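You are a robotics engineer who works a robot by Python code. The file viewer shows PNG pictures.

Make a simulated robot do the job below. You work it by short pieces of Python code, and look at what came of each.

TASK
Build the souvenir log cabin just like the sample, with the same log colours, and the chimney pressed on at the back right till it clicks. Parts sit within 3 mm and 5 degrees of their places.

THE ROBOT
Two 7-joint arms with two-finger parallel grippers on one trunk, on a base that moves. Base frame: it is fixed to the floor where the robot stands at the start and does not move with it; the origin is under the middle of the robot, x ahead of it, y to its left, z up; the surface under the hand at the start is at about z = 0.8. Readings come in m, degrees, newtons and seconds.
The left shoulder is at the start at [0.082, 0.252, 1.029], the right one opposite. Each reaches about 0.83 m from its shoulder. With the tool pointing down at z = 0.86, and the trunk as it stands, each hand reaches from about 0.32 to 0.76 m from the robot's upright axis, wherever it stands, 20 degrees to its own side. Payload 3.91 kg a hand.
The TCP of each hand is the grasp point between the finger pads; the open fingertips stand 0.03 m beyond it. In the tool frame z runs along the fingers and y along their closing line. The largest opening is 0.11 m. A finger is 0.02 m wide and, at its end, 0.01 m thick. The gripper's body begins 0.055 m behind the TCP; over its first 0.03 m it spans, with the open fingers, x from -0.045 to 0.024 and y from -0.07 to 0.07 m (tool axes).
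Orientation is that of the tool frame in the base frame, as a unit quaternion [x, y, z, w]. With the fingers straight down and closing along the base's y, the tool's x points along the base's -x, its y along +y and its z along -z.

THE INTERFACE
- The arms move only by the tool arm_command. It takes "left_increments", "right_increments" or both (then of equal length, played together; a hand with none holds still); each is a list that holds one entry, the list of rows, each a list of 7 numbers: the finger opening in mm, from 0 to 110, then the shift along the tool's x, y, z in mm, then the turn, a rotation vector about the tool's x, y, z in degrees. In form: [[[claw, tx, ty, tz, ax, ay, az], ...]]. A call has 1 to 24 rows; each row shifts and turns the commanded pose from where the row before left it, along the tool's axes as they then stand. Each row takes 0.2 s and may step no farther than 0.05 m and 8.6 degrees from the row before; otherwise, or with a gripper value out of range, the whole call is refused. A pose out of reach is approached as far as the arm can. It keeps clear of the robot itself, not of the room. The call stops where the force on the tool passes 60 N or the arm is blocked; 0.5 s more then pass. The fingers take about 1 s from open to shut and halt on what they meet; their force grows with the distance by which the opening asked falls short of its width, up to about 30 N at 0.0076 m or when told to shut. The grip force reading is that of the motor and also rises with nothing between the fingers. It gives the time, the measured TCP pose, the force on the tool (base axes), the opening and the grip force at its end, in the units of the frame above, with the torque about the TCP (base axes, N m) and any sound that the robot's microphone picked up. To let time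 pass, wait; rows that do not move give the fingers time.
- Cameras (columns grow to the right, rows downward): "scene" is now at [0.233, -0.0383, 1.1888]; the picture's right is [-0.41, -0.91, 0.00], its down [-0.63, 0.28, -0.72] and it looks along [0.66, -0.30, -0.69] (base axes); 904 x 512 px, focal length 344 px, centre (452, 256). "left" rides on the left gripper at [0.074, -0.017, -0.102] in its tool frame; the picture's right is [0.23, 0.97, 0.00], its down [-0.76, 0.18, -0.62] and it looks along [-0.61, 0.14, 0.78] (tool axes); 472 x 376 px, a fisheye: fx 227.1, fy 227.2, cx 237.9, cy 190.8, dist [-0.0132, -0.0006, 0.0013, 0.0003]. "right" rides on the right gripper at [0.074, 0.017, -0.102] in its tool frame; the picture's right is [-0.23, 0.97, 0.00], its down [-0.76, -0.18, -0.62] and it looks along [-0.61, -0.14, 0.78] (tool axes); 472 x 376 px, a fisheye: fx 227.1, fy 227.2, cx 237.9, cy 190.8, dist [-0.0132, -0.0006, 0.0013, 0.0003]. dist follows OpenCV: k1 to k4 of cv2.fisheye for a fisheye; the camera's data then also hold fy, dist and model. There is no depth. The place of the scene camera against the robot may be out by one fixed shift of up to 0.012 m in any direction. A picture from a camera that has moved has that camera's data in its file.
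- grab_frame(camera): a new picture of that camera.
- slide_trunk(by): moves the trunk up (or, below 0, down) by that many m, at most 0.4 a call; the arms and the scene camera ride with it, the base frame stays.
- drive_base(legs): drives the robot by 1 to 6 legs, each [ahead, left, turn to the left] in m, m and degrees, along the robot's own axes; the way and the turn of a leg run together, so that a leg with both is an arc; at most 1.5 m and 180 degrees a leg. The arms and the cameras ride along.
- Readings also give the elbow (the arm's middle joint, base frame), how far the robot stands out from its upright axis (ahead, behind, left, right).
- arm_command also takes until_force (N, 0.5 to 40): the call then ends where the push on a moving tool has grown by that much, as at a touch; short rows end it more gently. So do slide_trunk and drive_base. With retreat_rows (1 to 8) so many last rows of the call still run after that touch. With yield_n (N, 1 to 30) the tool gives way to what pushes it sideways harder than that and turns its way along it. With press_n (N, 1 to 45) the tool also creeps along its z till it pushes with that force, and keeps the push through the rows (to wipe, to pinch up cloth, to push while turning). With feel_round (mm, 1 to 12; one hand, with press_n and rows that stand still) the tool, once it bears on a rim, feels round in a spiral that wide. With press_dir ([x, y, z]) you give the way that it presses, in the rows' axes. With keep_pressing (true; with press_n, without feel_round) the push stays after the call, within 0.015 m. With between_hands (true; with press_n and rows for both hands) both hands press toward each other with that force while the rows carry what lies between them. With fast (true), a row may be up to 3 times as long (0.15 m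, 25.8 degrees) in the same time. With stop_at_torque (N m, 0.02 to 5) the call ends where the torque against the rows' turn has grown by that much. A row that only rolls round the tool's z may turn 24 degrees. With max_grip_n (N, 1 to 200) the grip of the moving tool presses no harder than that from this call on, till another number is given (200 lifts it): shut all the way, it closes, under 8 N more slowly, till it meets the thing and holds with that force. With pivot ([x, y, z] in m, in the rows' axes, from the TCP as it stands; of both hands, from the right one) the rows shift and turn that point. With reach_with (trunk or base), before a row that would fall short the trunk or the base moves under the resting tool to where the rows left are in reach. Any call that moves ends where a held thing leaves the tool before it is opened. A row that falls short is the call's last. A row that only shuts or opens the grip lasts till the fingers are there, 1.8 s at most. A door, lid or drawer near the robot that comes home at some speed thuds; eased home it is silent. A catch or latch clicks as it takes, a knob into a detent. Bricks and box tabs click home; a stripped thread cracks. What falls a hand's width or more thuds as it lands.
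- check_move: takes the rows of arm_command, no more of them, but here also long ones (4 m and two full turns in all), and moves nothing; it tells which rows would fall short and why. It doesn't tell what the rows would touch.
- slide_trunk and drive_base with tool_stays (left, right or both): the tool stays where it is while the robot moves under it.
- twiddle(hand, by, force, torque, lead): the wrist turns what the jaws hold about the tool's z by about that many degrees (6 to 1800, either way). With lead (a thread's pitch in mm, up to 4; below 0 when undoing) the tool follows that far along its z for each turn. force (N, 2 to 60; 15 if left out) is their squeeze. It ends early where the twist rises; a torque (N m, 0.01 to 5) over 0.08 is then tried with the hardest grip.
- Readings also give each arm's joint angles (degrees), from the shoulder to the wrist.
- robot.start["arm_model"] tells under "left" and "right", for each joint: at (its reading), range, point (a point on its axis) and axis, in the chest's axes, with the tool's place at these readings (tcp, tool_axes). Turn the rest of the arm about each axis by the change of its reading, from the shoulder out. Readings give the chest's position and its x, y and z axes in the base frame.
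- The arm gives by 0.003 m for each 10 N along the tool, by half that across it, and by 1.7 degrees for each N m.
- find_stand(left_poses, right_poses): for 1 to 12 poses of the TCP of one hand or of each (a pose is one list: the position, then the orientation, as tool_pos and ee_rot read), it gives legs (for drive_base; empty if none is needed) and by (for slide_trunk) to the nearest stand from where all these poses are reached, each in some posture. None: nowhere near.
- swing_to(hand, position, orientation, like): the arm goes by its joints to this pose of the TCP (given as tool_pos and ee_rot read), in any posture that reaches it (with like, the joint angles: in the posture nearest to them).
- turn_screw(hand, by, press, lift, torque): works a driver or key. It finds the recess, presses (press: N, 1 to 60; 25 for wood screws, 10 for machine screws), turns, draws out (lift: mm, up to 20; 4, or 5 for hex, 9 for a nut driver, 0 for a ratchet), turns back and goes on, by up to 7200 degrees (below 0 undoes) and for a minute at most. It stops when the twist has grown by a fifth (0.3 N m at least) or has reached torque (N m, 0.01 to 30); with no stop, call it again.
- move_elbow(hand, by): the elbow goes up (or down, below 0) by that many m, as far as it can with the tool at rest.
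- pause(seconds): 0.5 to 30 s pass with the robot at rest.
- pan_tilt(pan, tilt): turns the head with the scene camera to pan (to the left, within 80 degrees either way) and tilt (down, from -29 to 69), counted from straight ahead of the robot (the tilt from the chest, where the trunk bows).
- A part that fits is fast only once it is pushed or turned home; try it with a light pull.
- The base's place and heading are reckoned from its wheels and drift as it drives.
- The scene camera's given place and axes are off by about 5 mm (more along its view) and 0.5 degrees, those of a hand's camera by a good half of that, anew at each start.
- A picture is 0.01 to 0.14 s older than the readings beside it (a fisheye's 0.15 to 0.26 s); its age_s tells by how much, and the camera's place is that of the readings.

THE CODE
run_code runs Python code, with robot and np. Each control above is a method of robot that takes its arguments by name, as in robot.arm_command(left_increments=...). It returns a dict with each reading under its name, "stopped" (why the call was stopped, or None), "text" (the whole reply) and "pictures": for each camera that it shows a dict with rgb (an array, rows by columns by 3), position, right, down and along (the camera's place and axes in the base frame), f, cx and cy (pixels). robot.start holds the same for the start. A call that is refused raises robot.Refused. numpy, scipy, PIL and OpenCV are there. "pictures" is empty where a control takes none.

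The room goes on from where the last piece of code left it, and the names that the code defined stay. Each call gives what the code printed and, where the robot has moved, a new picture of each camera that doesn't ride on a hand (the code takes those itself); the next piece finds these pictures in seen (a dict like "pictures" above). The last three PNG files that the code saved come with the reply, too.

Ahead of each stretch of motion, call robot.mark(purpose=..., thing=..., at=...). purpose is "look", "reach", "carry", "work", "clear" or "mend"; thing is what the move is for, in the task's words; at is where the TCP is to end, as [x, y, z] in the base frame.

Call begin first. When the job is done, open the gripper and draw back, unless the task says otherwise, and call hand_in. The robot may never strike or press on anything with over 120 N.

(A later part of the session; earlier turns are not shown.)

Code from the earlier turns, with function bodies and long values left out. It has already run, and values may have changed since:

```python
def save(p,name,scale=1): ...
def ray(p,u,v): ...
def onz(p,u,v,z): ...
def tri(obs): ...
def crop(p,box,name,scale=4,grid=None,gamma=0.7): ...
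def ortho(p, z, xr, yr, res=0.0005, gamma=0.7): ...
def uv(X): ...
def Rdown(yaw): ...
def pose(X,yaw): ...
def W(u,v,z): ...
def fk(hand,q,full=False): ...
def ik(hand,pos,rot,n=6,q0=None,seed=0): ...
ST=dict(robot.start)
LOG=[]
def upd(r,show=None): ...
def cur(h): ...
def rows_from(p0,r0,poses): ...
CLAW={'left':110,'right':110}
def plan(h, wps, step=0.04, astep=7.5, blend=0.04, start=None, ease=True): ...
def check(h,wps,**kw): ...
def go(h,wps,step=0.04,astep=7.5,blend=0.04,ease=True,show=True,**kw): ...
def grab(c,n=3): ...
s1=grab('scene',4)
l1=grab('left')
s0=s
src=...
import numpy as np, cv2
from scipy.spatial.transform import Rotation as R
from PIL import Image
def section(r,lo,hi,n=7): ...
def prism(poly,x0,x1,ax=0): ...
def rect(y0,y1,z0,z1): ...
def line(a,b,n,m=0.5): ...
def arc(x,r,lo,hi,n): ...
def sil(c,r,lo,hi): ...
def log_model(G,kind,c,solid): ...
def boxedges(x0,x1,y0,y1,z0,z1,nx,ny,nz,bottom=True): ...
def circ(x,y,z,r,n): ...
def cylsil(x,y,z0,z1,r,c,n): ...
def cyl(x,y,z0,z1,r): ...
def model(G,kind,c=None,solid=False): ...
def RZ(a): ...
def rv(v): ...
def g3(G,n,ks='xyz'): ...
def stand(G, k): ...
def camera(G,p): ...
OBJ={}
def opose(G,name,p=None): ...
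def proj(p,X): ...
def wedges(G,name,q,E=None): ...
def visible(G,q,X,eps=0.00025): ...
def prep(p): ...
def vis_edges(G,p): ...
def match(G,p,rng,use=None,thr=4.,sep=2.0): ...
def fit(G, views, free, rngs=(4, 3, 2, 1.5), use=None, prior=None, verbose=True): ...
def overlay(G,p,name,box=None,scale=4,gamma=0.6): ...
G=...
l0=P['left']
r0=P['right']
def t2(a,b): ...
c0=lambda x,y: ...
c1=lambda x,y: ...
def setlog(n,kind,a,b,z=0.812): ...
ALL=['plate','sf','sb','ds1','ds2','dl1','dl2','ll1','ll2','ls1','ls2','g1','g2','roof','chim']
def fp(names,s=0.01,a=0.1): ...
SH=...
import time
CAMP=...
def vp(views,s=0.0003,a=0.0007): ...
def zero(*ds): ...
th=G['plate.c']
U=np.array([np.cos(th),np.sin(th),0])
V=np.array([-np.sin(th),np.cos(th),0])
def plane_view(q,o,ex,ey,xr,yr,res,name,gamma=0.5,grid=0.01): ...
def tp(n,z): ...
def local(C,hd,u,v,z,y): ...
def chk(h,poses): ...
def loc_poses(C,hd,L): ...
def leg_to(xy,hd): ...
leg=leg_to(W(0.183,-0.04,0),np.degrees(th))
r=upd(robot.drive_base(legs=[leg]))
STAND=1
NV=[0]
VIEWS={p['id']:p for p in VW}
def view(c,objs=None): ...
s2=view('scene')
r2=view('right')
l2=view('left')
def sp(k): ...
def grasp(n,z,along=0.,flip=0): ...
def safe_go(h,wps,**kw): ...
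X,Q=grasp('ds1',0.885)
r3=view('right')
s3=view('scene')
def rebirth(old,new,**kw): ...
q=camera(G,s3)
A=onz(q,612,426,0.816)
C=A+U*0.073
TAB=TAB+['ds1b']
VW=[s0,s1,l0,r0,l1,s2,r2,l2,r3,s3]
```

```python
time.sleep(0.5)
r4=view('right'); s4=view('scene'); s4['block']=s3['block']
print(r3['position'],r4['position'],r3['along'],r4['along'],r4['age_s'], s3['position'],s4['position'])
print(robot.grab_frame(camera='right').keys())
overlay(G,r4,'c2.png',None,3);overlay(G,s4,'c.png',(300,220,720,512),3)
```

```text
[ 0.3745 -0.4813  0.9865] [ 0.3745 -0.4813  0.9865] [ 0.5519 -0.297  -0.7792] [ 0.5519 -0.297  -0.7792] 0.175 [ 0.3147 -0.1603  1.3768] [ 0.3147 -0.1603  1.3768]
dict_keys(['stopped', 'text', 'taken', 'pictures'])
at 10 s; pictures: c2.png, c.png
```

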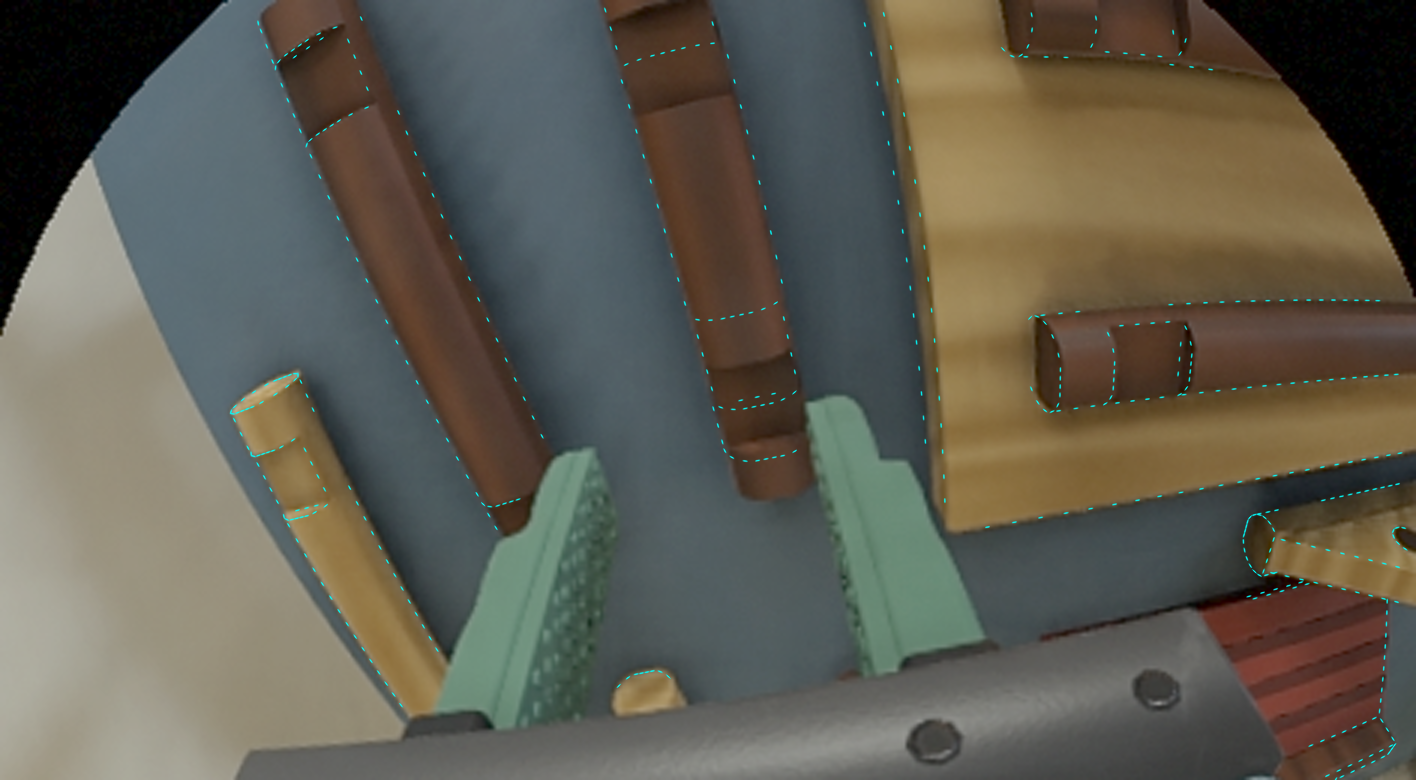

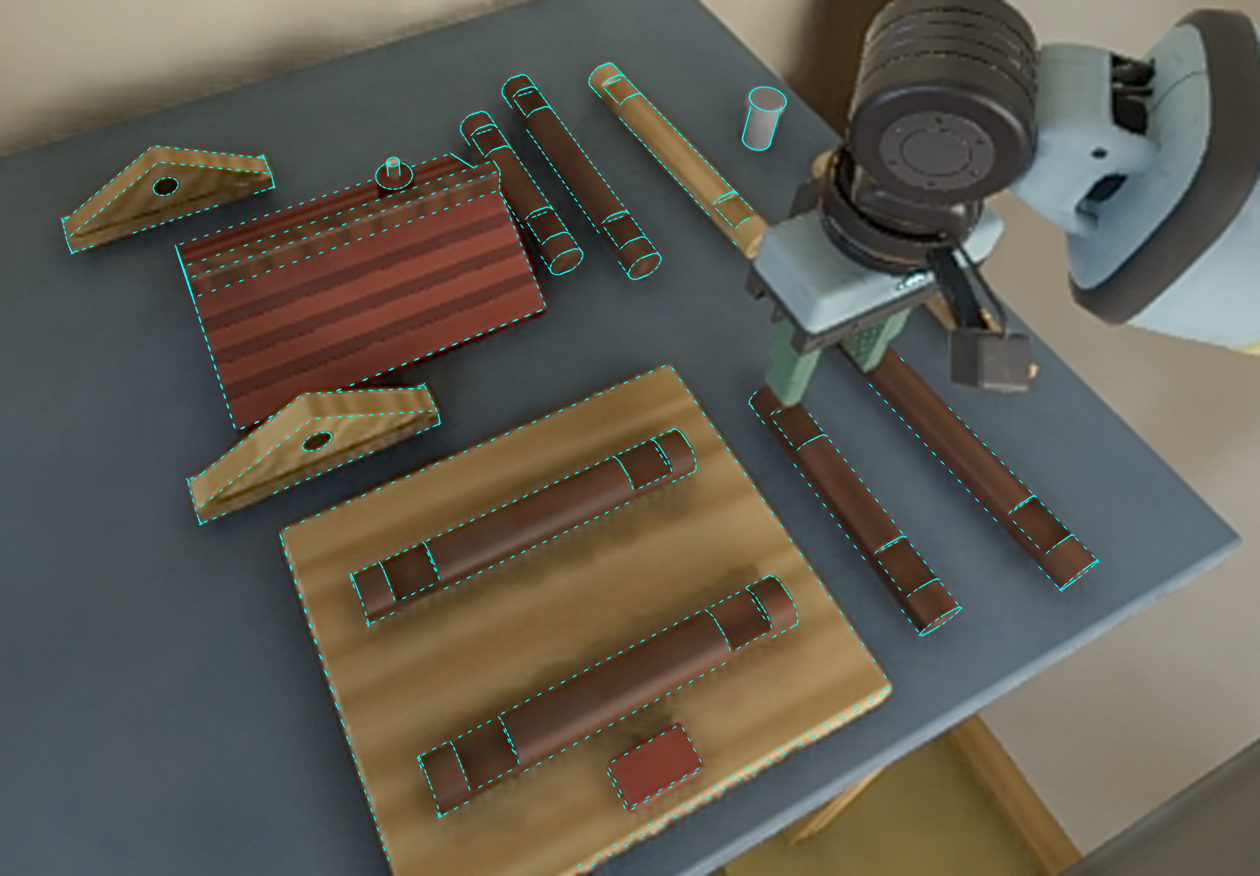

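```python
upd(robot.pause(seconds=0.5),'right')
r4=view('right'); s4=view('scene'); s4['block']=s3['block']
overlay(G,r4,'c2.png',None,3);overlay(G,s4,'c.png',(300,220,720,512),3)
```

```text
extra: {'left_mean force': [0.19, 0.14, 0.06], 'right_mean force': [0.34, -0.28, 0.1]}
right t 10.5 pos [0.4428, -0.5173, 0.8847] rpy [ -0.33  -0.16 -14.82] F [0.2, -0.4, -0.1] M [-0.02, 0.01, -0.02] w 0.0437 gf 0.0 
   q [42.6, 62.0, -34.8, 120.2, 63.5, -95.8, 42.4] elbow [0.1574, -0.6357, 1.0546]
at 11 s; pictures: scene, c2.png, c.png
```

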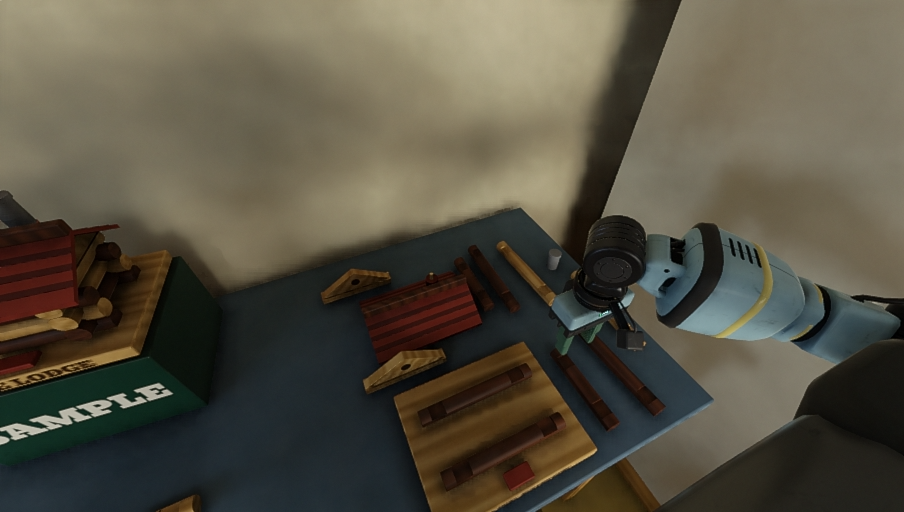

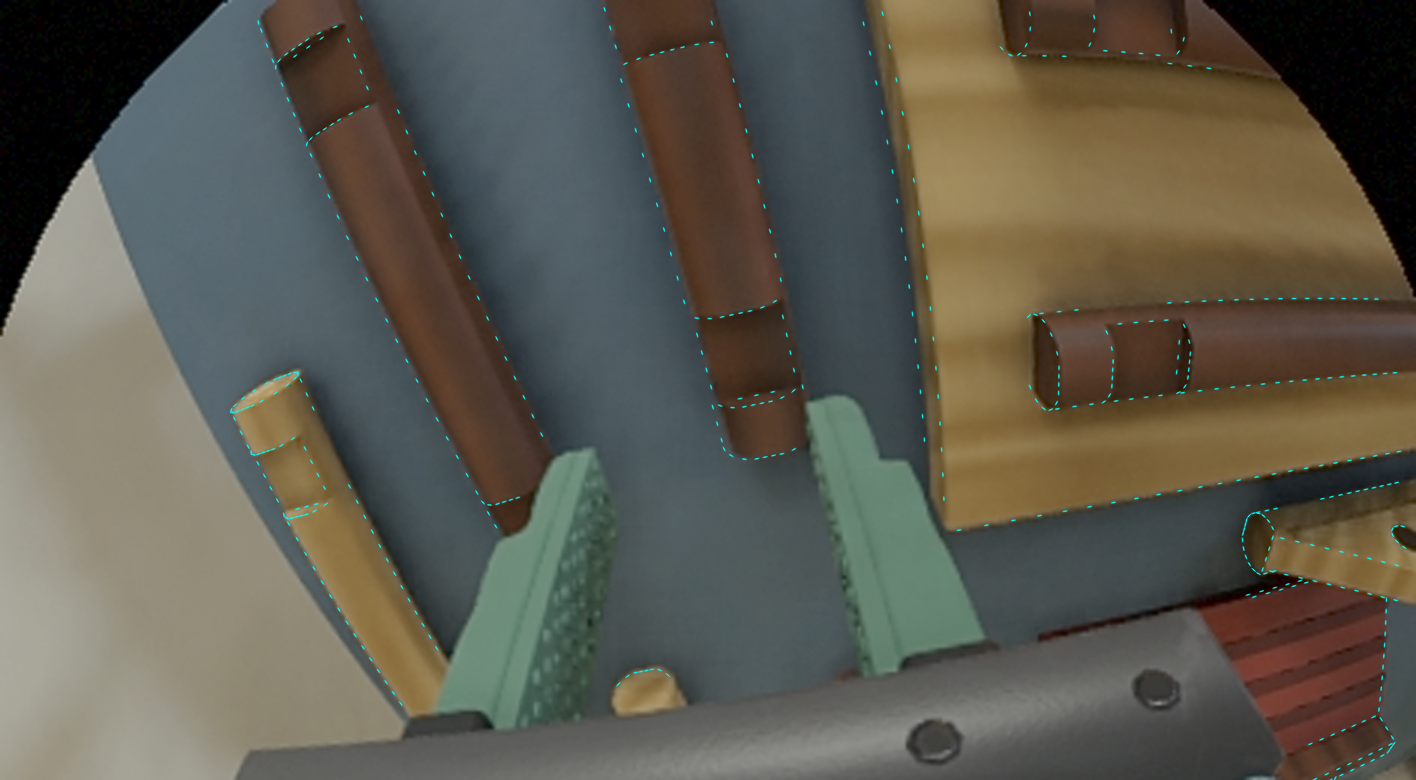

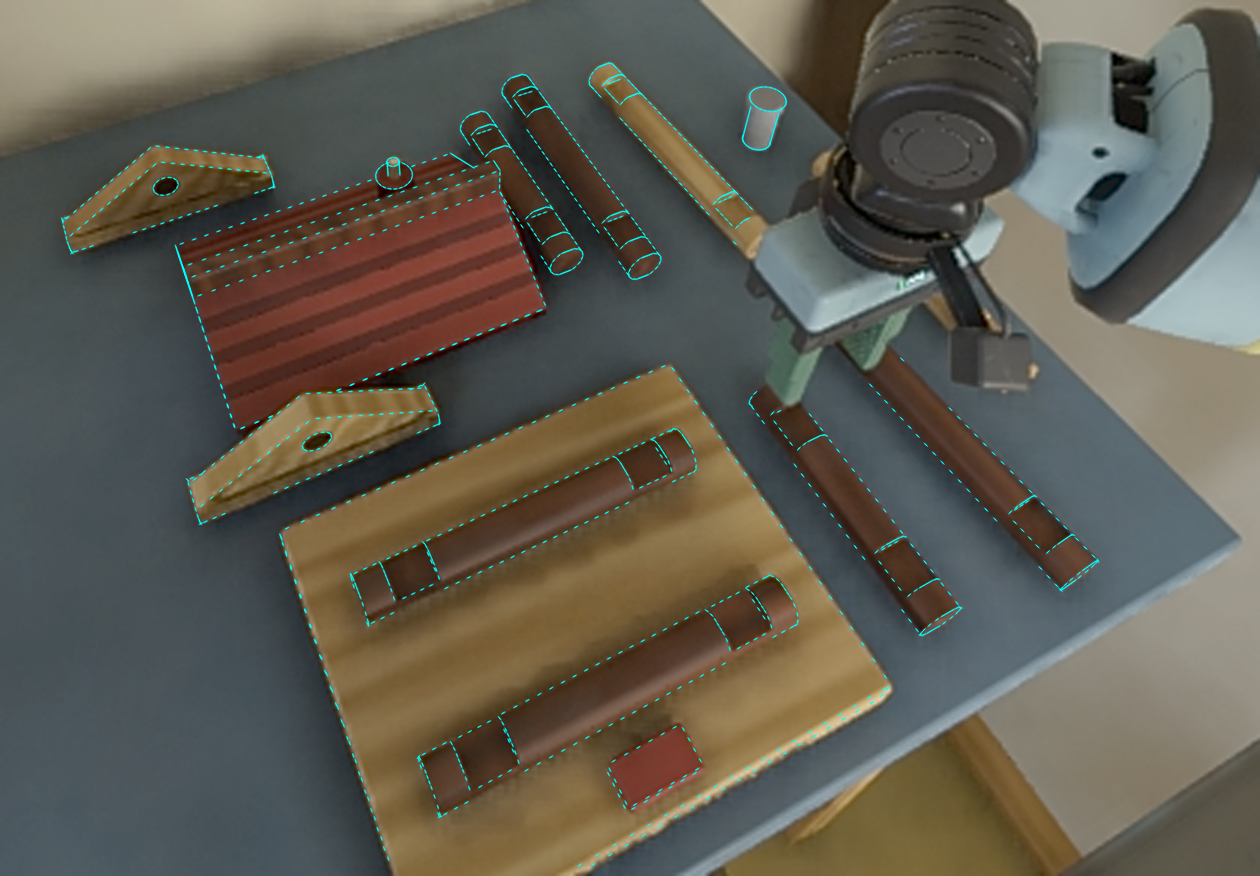

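```python
VW=[s0,s1,l0,r0,l1,s2,r2,l2,r4,s4]
def bigfit(extra={},rngs=(2,1.5,1.5),verbose=(),prior={}):
    ks=sorted({p['st'] for p in VW}-{1}); S={}
    for k in ks: S.update(sp(k))
    return fit(G,VW,{**fp(TAB),'zt':0.01,**{k:0.002 for k in SH},**CAMP,**vp(VW),**S,**extra},rngs=rngs,prior={**zero(CAMP,vp(VW),S),**prior},verbose=['zt','plate','scene','shift','left','right']+list(verbose))
bigfit(verbose=['ds1b'])
def fing_overlay(p,h,name,box,scale):
    q=camera(G,p); tp_,tr=p['tools'][h]; w=p['ws'][h]; M,t=stand(G,p['st']); E=[]
    for s_ in(-1,1):
        E+=boxedges(-0.01,0.01,s_*w/2,s_*(w/2+0.01),0,0.03,12,8,16)+boxedges(-0.01,0.01,s_*w/2,s_*(w/2+0.014),-0.046,0,12,8,20)
    X=(tr.apply(np.concatenate(E)[:,:3])+tp_)@M.T+t; u=proj(q,X); x0,y0,x1,y1=box
    im=(255*(p['rgb'][y0:y1,x0:x1]/255.)**0.6).astype(np.uint8); im=cv2.resize(im,None,fx=scale,fy=scale,interpolation=cv2.INTER_CUBIC)
    for a in u:
        c=(a-[x0,y0]+.5)*scale-.5; cv2.circle(im,(int(round(c[0])),int(round(c[1]))),1,(255,0,255),-1)
    Image.fromarray(im).save(name)
fing_overlay(r4,'right','c.png',(130,120,350,250),8); fing_overlay(r2,'right','c2.png',(80,110,420,260),5); fing_overlay(s4,'right','c3.png',(540,300,620,370),12)
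```

```text
med|e| {'s0': (0.22, 1668), 's1': (0.22, 1814), 'l0': (0.27, 1015), 'r0': (0.27, 1135), 'l1': (0.2, 126), 's_1': (0.2, 1613), 'r_2': (0.26, 1194), 'l_3': (0.23, 217), 'r_8': (0.23, 468), 's_9': (0.2, 1403)}
plate.x 448.88(0.87); plate.y -331.06(0.74); plate.c -14.86(0.12); ds1b.x 393.85(1.15); ds1b.y -494.51(0.84); ds1b.c -14.25(0.30); zt 805.39(2.05); scene.x -3.10(3.56); scene.y -4.86(3.62); scene.z 1.57(3.61); shift.x 5.28(3.55); shift.y 0.94(3.55); shift.z 2.43(3.68); scene.a -0.32(0.04); scene.b -0.42(0.09); scene.c 0.29(0.09); left.x -0.51(0.90); right.x 0.04(1.00); left.y 0.85(1.49); right.y 4.94(1.51); left.z 1.97(1.65); right.z 4.07(1.70); left.a 0.02(0.10); right.a -0.11(0.06); left.b 0.09(0.09); right.b 0.05(0.08); left.c 0.11(0.10); right.c -0.12(0.10)
at 11 s; pictures: c.png, c2.png, c3.png
```

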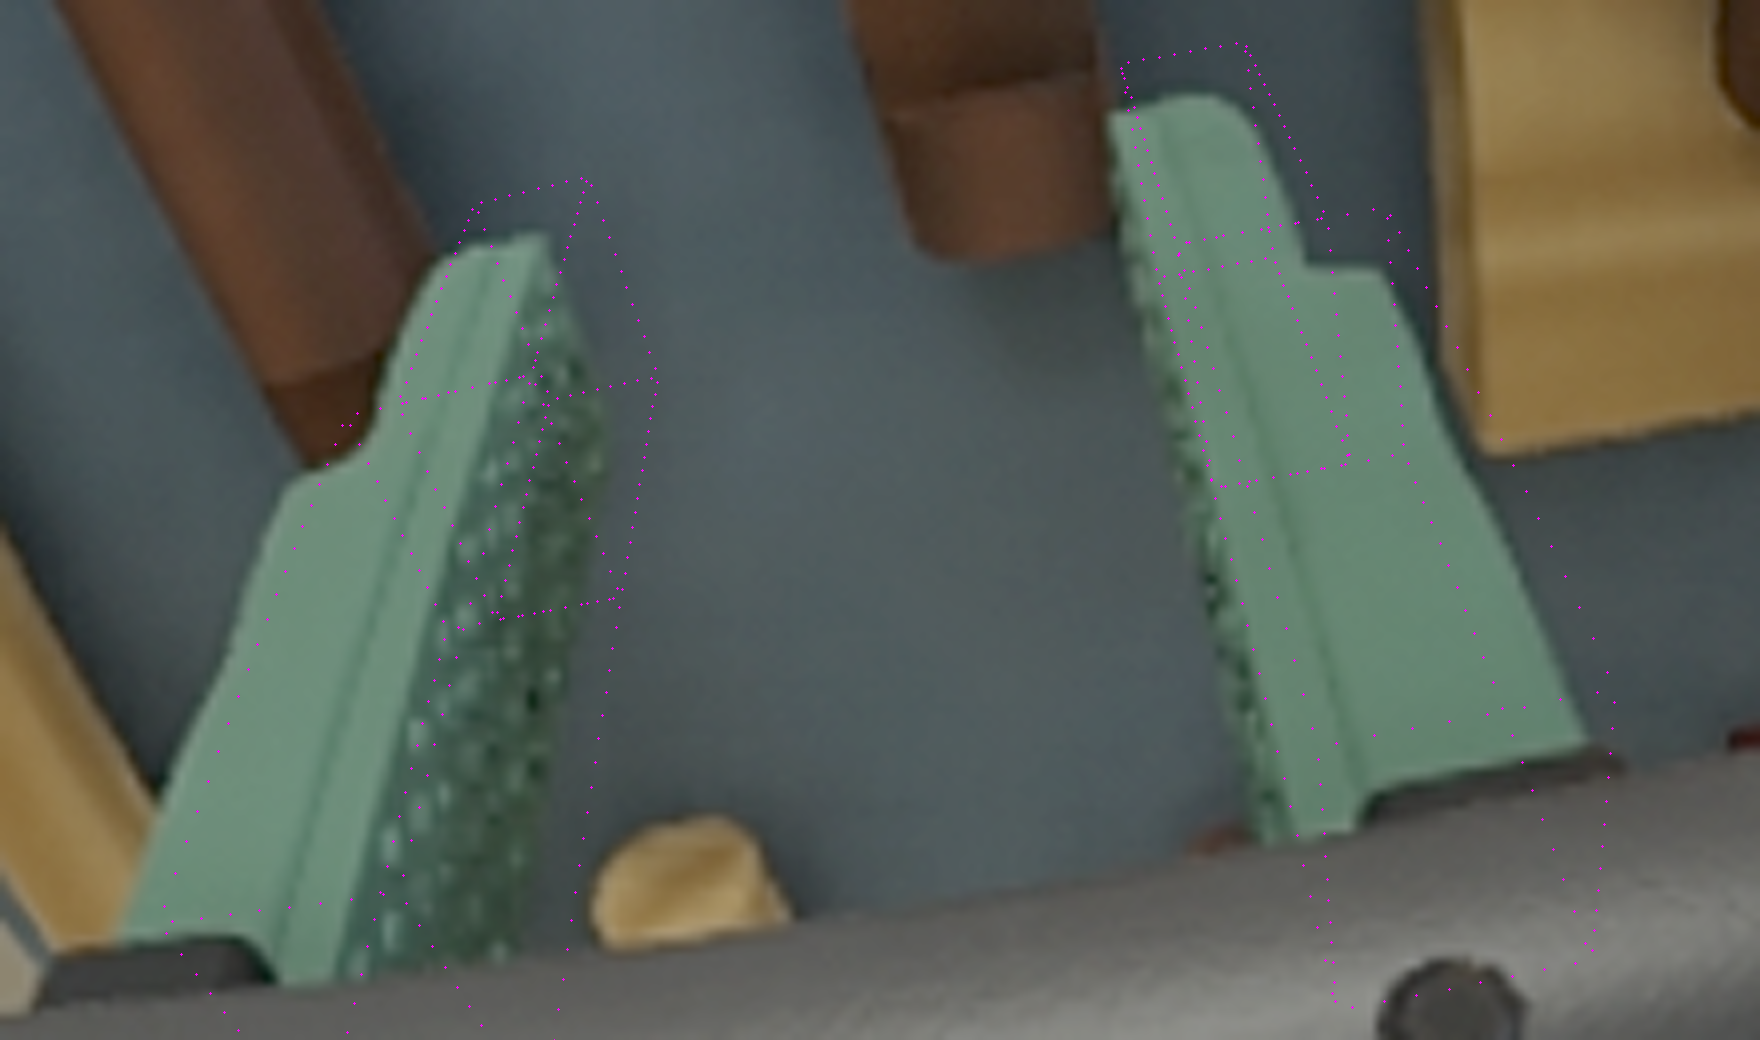

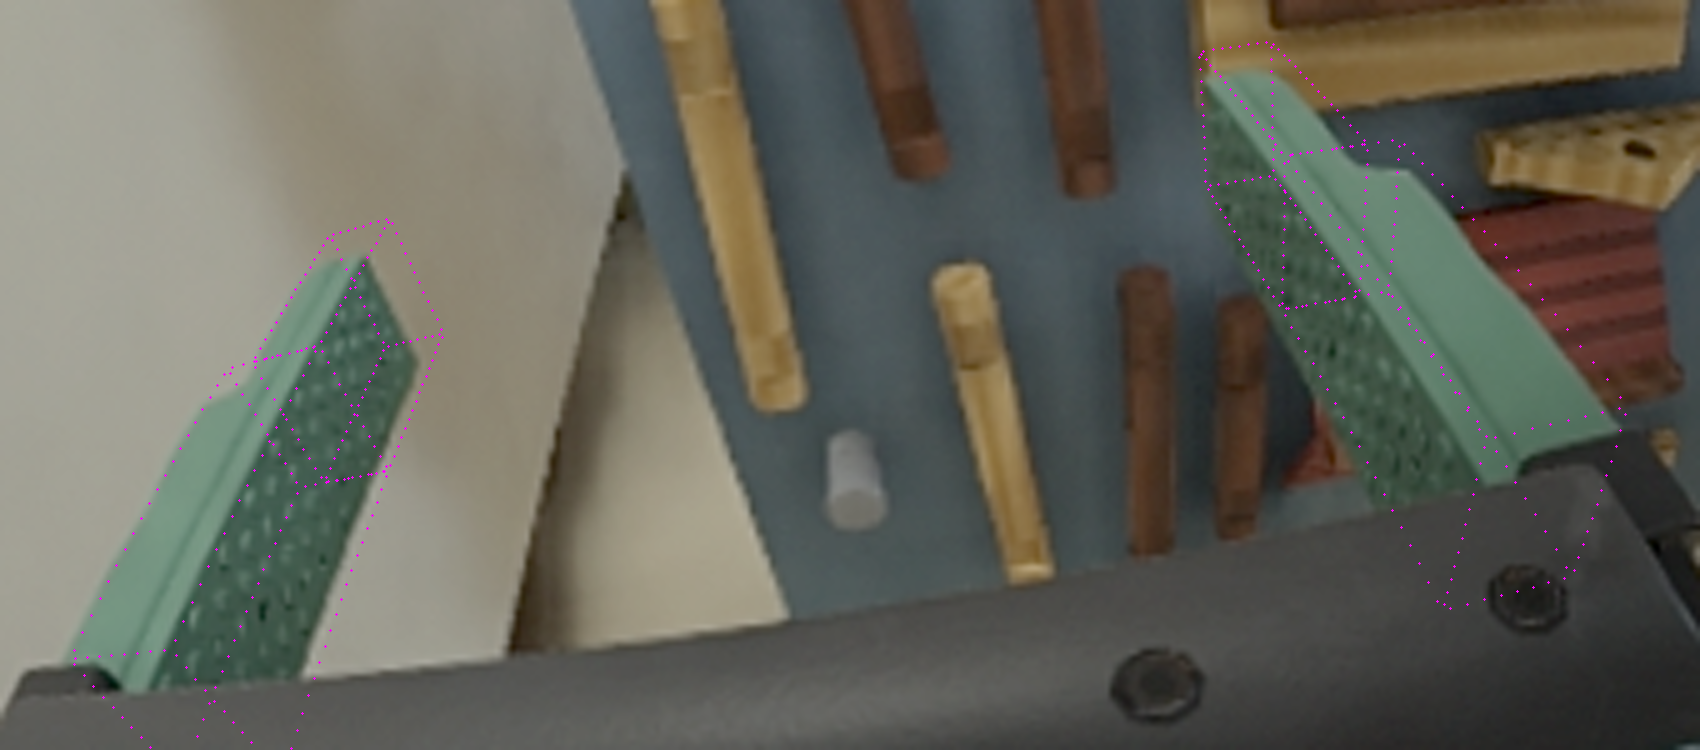

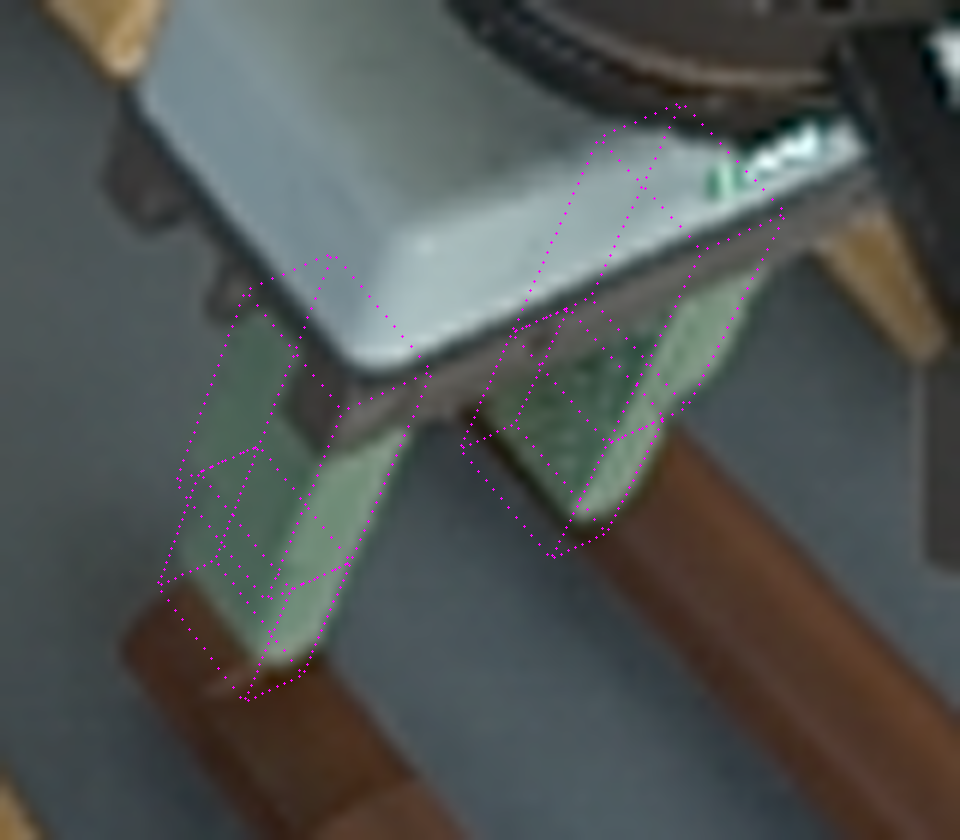

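```python
S0=robot.start
for p in (s0,l0,r0): p['tools']={h:(np.array(S0[h+'_tool_pos']),R.from_quat(S0[h+'_ee_rot'])) for h in('left','right')}; p['ws']={h:S0[h+'_gripper_width'] for h in('left','right')}
for p in (s1,l1): p['tools']={h:(np.array(LOG[1][h+'_tool_pos']),R.from_quat(LOG[1][h+'_ee_rot'])) for h in('left','right')}; p['ws']={h:LOG[1][h+'_gripper_width'] for h in('left','right')}
fing_overlay(l2,'left','c.png',(110,110,370,260),7); fing_overlay(s0,'left','c2.png',(80,20,480,250),4); fing_overlay(s2,'right','c3.png',(670,190,830,300),10)
```

```text
at 11 s; pictures: c.png, c2.png, c3.png
```

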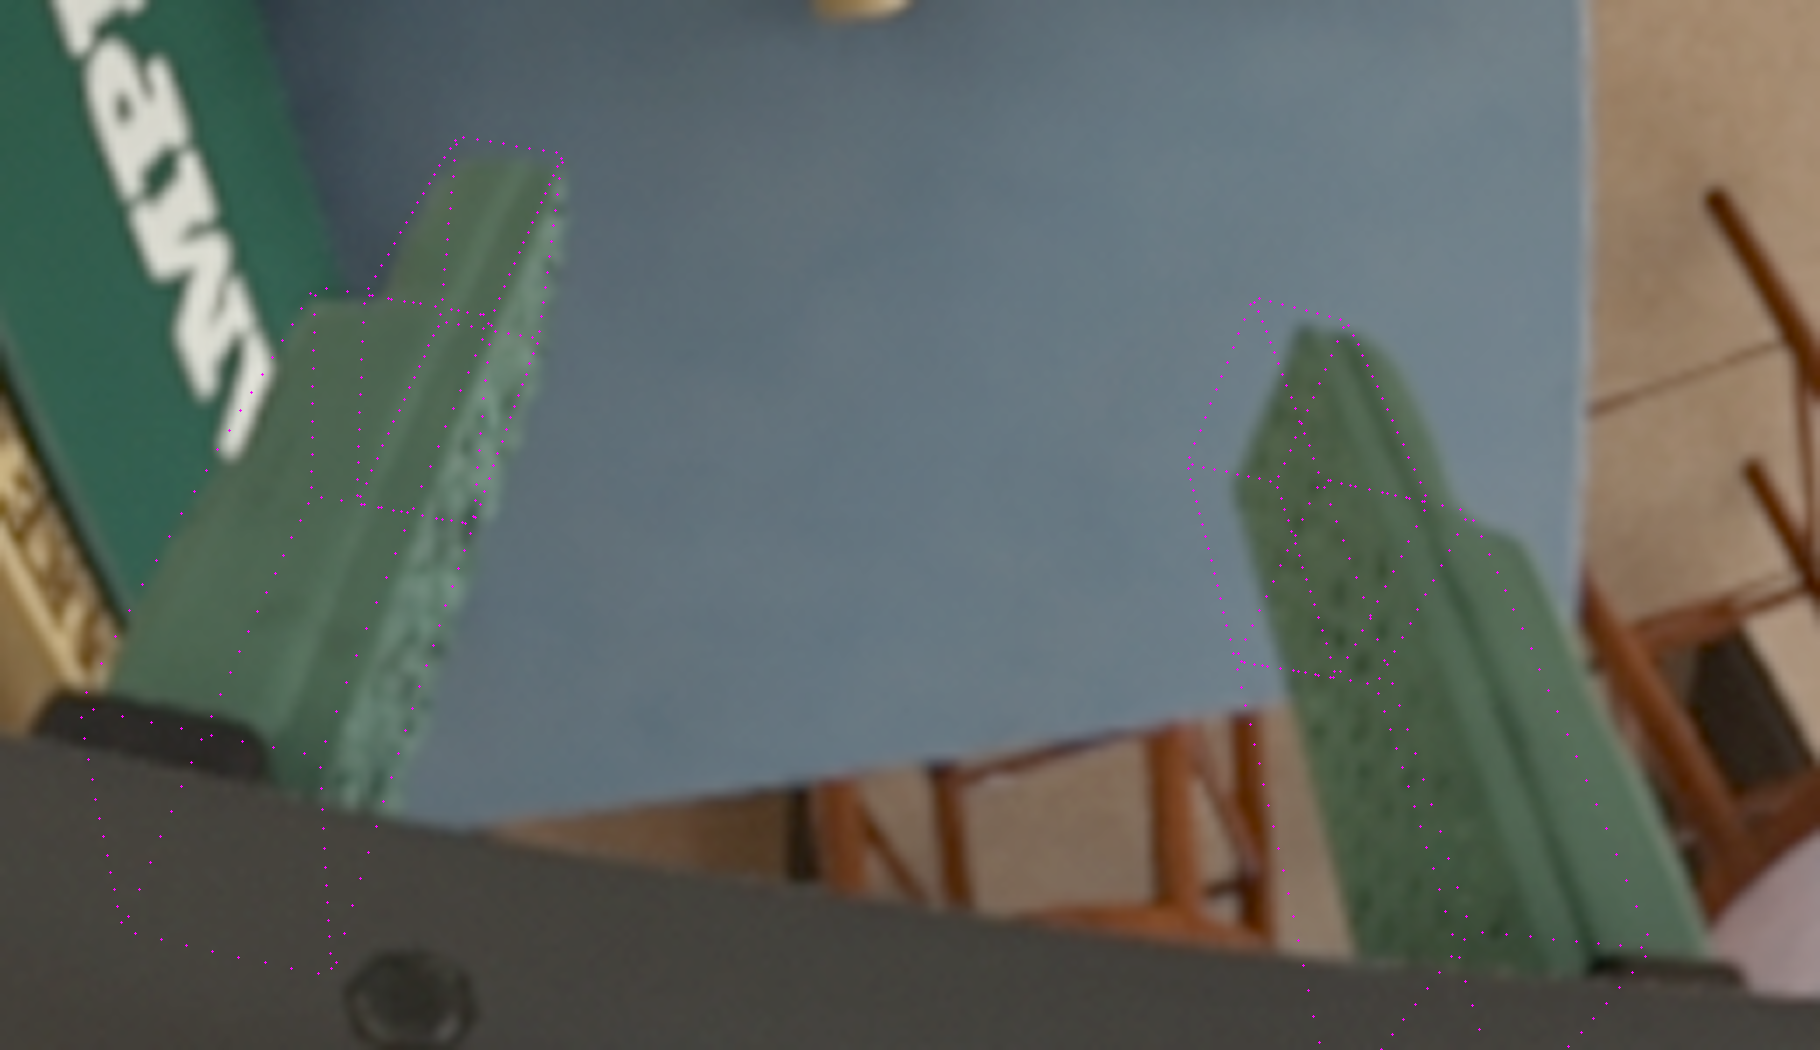

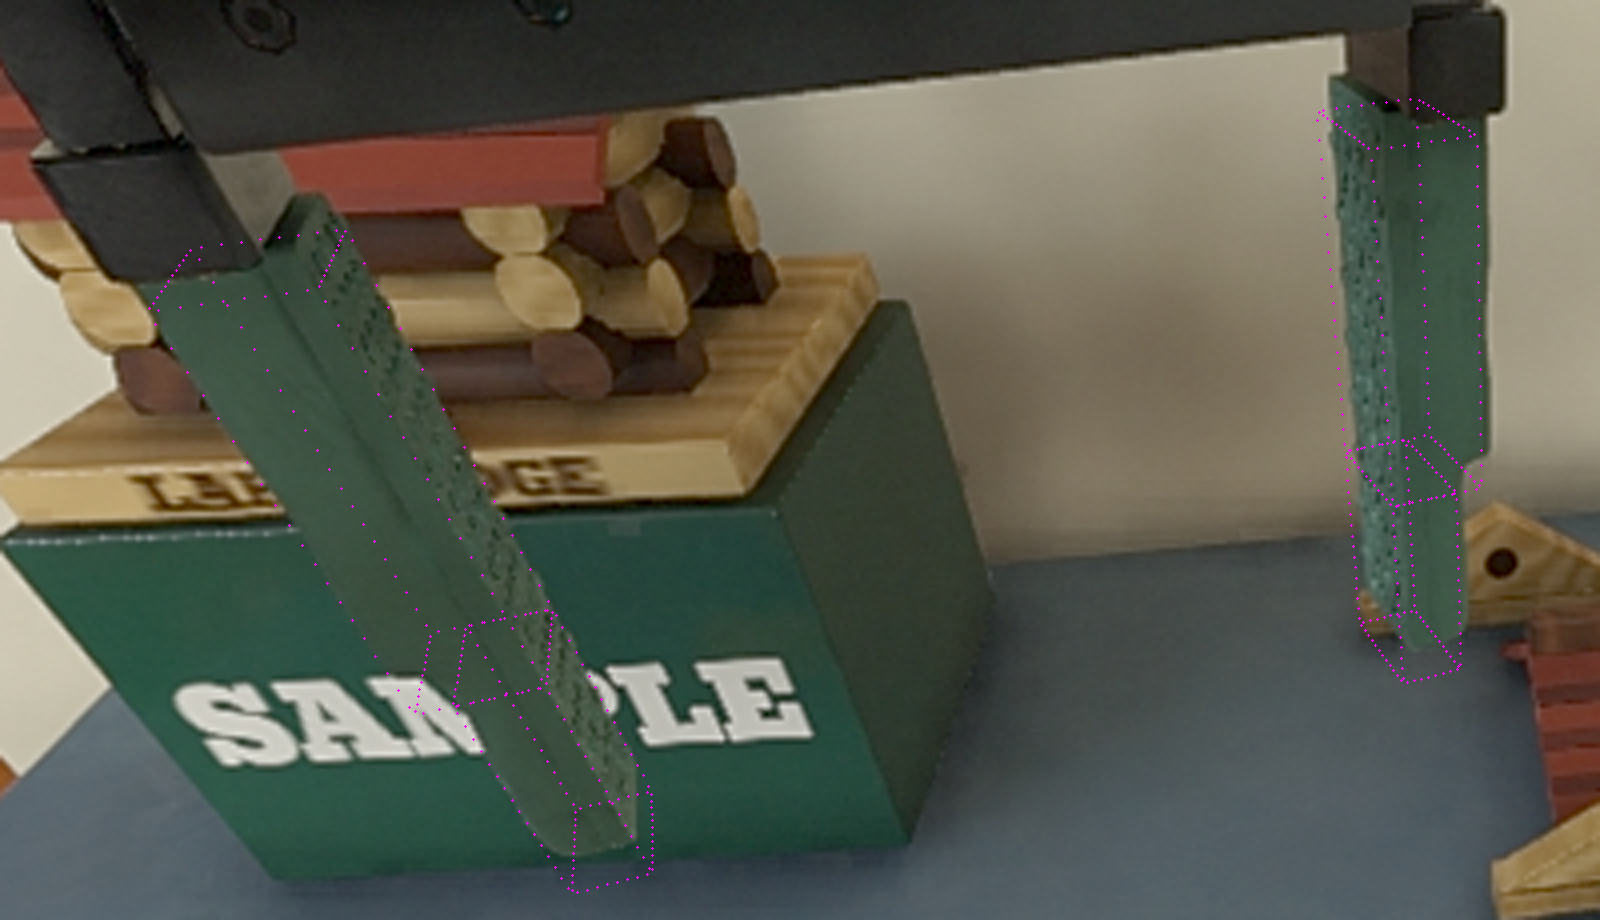

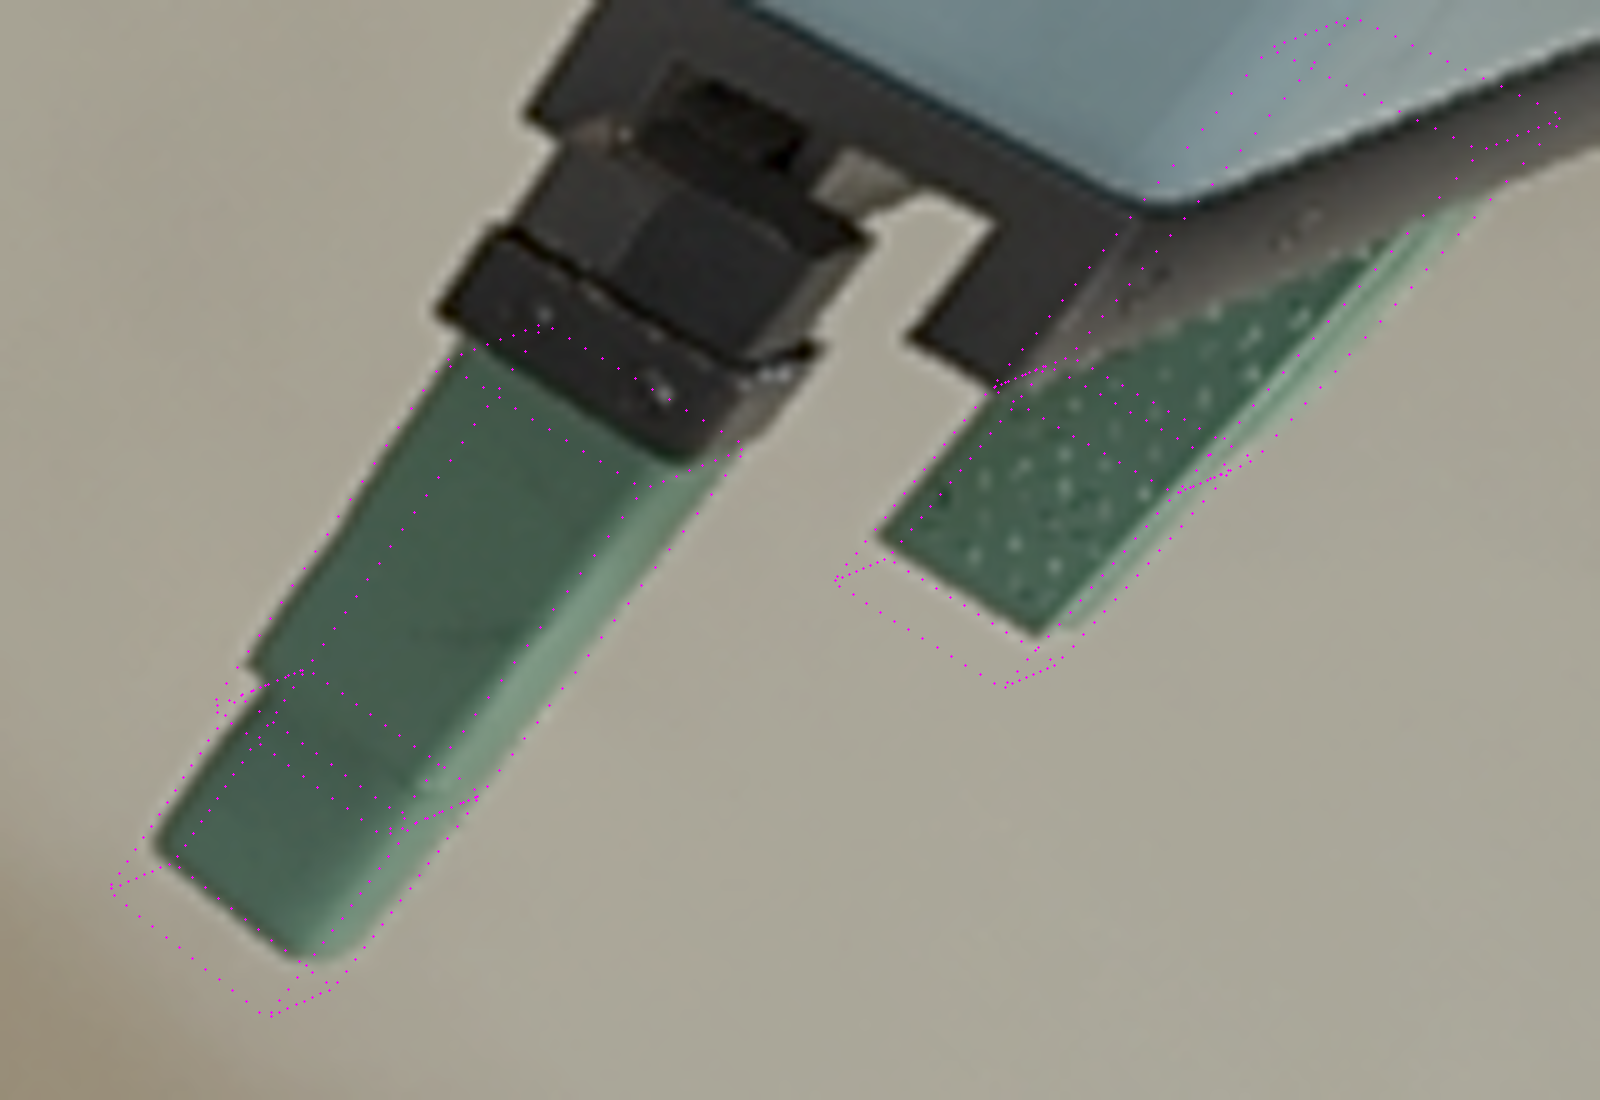

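```python
def cp(box,sc): return lambda x,y:np.array([box[0]+(x+.5)/sc-.5,box[1]+(y+.5)/sc-.5])
A_=cp((130,120),8);B_=cp((80,110),5);C_=cp((110,110),7);D_=cp((80,20),4);E_=cp((670,190),10);F_=cp((540,300),12)
# (view,hand,sx,sy,pixel,is_tip)
FP=[(r4,'right',1,-1,A_(547,232),1),(r4,'right',-1,-1,A_(611,410),1),(r4,'right',1,1,A_(1107,114),1),(r4,'right',1,-1,A_(335,985),0),(r4,'right',1,1,A_(1292,838),0),(r4,'right',-1,-1,A_(518,950),0),(r4,'right',-1,1,A_(1257,838),0),
(r2,'right',1,-1,B_(366,255),1),(r2,'right',-1,-1,B_(419,361),1),(r2,'right',1,1,B_(1206,79),1),(r2,'right',1,-1,B_(148,692),0),(r2,'right',1,1,B_(1483,483),0),(r2,'right',-1,-1,B_(302,672),0),(r2,'right',-1,1,B_(1372,503),0),
(l2,'left',1,-1,C_(567,168),1),(l2,'left',1,1,C_(1300,320),1),(l2,'left',-1,1,C_(1231,485),1),(l2,'left',-1,1,C_(1355,952),0),(l2,'left',-1,-1,C_(402,810),0),(l2,'left',1,-1,C_(322,800),0),
(s0,'left',1,1,D_(634,843),1),(s0,'left',-1,1,D_(638,760),1),(s0,'left',1,-1,D_(1408,652),1),(s0,'left',-1,1,D_(327,198),0),(s0,'left',-1,-1,D_(1330,78),0),
(s2,'right',1,-1,E_(1035,640),1),(s2,'right',-1,-1,E_(875,537),1),(s4,'right',1,-1,F_(573,522),1)]
G.update({'f.t':0.028,'f.w':0.01,'f.o':0.})
def EXTRA(G):
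    o=[];qs={}
    for p,h,sx,sy,px,tip in FP:
        if p['id'] not in qs: qs[p['id']]=camera(G,p)
        q=qs[p['id']]; tp_,tr=p['tools'][h]; M,t=stand(G,p['st']); y=sy*(p['ws'][h]/2+G['f.o'])
        u=proj(q,(tr.apply([[sx*G['f.w'],y,G['f.t']],[sx*G['f.w'],y,-0.045]])+tp_)@M.T+t)
        if tip: o+=list((u[0]-px)/0.5)
        else: d=u[1]-u[0]; d/=np.linalg.norm(d); e=px-u[1]; o.append((e[0]*d[1]-e[1]*d[0])/0.7)
    return np.array(o+[f(G) for f in SOFT])
SOFT=[]
src2=src[src.index('def fit('):src.index('def overlay(')].replace("        J=np.concatenate(Js);","""        if 'f.t' in names:
            e0=EXTRA(G); Je=np.zeros((len(e0),len(names))); ids={f[0]['id'] for f in FP}
            for k,n in enumerate(names):
                b=n.split('.')[0]
                if b in VIEWS and b not in ids: continue
                old=G.get(n,0.); G[n]=old+1e-6; Je[:,k]=(EXTRA(G)-e0)/1e-6; G[n]=old
            Js.append(Je*0.3);rs.append(e0*0.3);ws.append(np.full(len(e0),0.64/0.09*3));tags.append(('marks','',len(e0)))
        J=np.concatenate(Js);""")
exec(src2)
FING={'f.t':0.003,'f.w':0.001,'f.o':0.001}
def bigfit(extra={},rngs=(2,1.5,1.5),verbose=(),prior={}):
    ks=sorted({p['st'] for p in VW}-{1}); S={}
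    for k in ks: S.update(sp(k))
    return fit(G,VW,{**fp(TAB),'zt':0.01,**{k:0.002 for k in SH},**CAMP,**vp(VW),**S,**FING,**extra},rngs=rngs,prior={**zero(CAMP,vp(VW),S),'f.t':0.028,'f.w':0.01,'f.o':0.,**prior},verbose=['zt','plate','scene','shift','left','right','f']+list(verbose))
bigfit(verbose=['ds1b']); print(EXTRA(G).round(1))
fing_overlay(r4,'right','c.png',(130,120,350,250),6)
```

```text
med|e| {'s0': (0.21, 1667), 's1': (0.22, 1812), 'l0': (0.27, 1006), 'r0': (0.27, 1144), 'l1': (0.21, 126), 's_1': (0.21, 1614), 'r_2': (0.26, 1194), 'l_3': (0.24, 216), 'r_8': (0.24, 458), 's_9': (0.2, 1400), 'marks': (0.14, 43)}
plate.x 449.45(0.22); plate.y -329.10(0.15); plate.c -15.07(0.04); ds1b.x 394.03(0.24); ds1b.y -492.09(0.24); ds1b.c -14.37(0.26); zt 803.81(1.44); scene.x -4.16(3.54); scene.y -4.23(3.57); scene.z 2.48(3.57); shift.x 5.72(3.54); shift.y 1.76(3.54); shift.z 1.38(3.61); scene.a -0.35(0.04); scene.b -0.29(0.04); scene.c 0.44(0.03); left.x -2.43(0.30); right.x 2.25(0.22); left.y 0.77(0.92); right.y 2.92(0.88); left.z 4.26(1.15); right.z 4.81(1.14); left.a 0.07(0.07); right.a -0.12(0.05); left.b 0.09(0.06); right.b -0.07(0.04); left.c 0.31(0.04); right.c 0.03(0.04); f.t 26.32(1.41); f.w 9.20(0.07); f.o 0.66(0.08)
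[-0.1 -0.5  1.3  1.4  0.1 -1.1  0.2 -0.3 -0.6 -0.8 -0.2 -0.1 -0.4 -0.1
 -1.3  0.3  0.2 -0.6 -0.2  0.6  0.   0.6 -1.2 -0.  -0.2 -2.2  0.3  0.5
 -0.5  0.9 -0.4 -1.4  3.3  1.1 -1.  -0.6 -0.4  0.1 -0.9  0.4  0.3 -0.6
  0.1]
at 11 s; pictures: c.png
```

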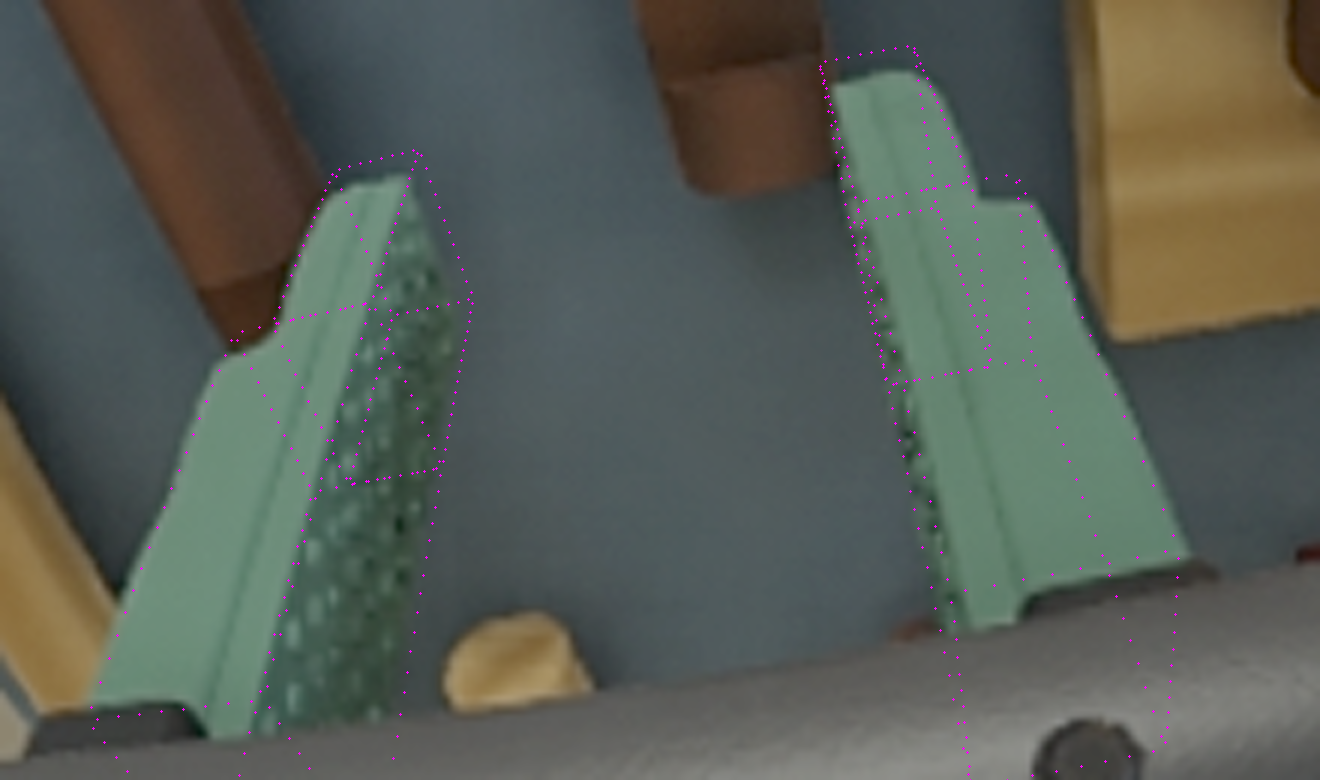

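```python
def frame():
    global th,U,V
    th=G['plate.c']; U=np.array([np.cos(th),np.sin(th),0]); V=np.array([-np.sin(th),np.cos(th),0])
frame(); Z=np.array([0,0,1.])
def go(h,wps,step=0.04,astep=7.5,blend=0.04,ease=True,show=True,pre=(),post=(),**kw):
    p0,r0_=cur(h)
    if pre: CLAW[h]=pre[-1]
    ps=plan(h,wps,step,astep,blend,ease=ease) if wps else []
    ps=[(p0,r0_,c) for c in pre]+ps; ps+=[(ps[-1][0],ps[-1][1],c) for c in post]; tgt=ps[-1]
    while ps:
        n=len(ps) if len(ps)<=24 else (len(ps)+1)//2 if len(ps)<=48 else 24
        rows=rows_from(*cur(h),ps[:n]); CLAW[h]=ps[n-1][2]; ps=ps[n:]
        r=upd(robot.arm_command(**{h+'_increments':[rows]},**kw),h if show else None)
        if r.get('stopped'): break
    p,q=cur(h); print('   miss uvz mm',(uv(p-tgt[0])*1000).round(1),'rot',uv(np.degrees((q*tgt[1].inv()).as_rotvec())).round(2),'chest',ST['chest position'],ST['robot x, y, heading'])
    return r
X,Q=grasp('ds1b',0.8335)
robot.mark(purpose='reach',thing='dark short log',at=X.tolist())
safe_go('right',[(X+Z*0.04,Q,44),(X,Q,44)],step=0.025,blend=0.02,post=[0])
r5=view('right'); overlay(G,r5,'c2.png',None,4)
```

```text
5 rows: every row is in reach
extra: {"right joints allow a turn about the tool's z of": [150.0, -220.0]}
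right t 12.6 pos [0.397, -0.4917, 0.8352] rpy [  0.34   0.04 -14.25] F [-0.8, -0.8, 0.6] M [0.0, -0.02, 0.01] w 0.023 gf 30.5 
   q [32.6, 65.6, -38.3, 125.4, 57.7, -86.1, 46.7] elbow [0.1244, -0.637, 1.0561]
   miss uvz mm [2.8 1.2 1.7] rot [0.34 0.05 0.12] chest [0.1914, -0.0876, 1.2097] [0.1671, -0.0781, -15.2]
at 13 s; pictures: scene, c2.png
```

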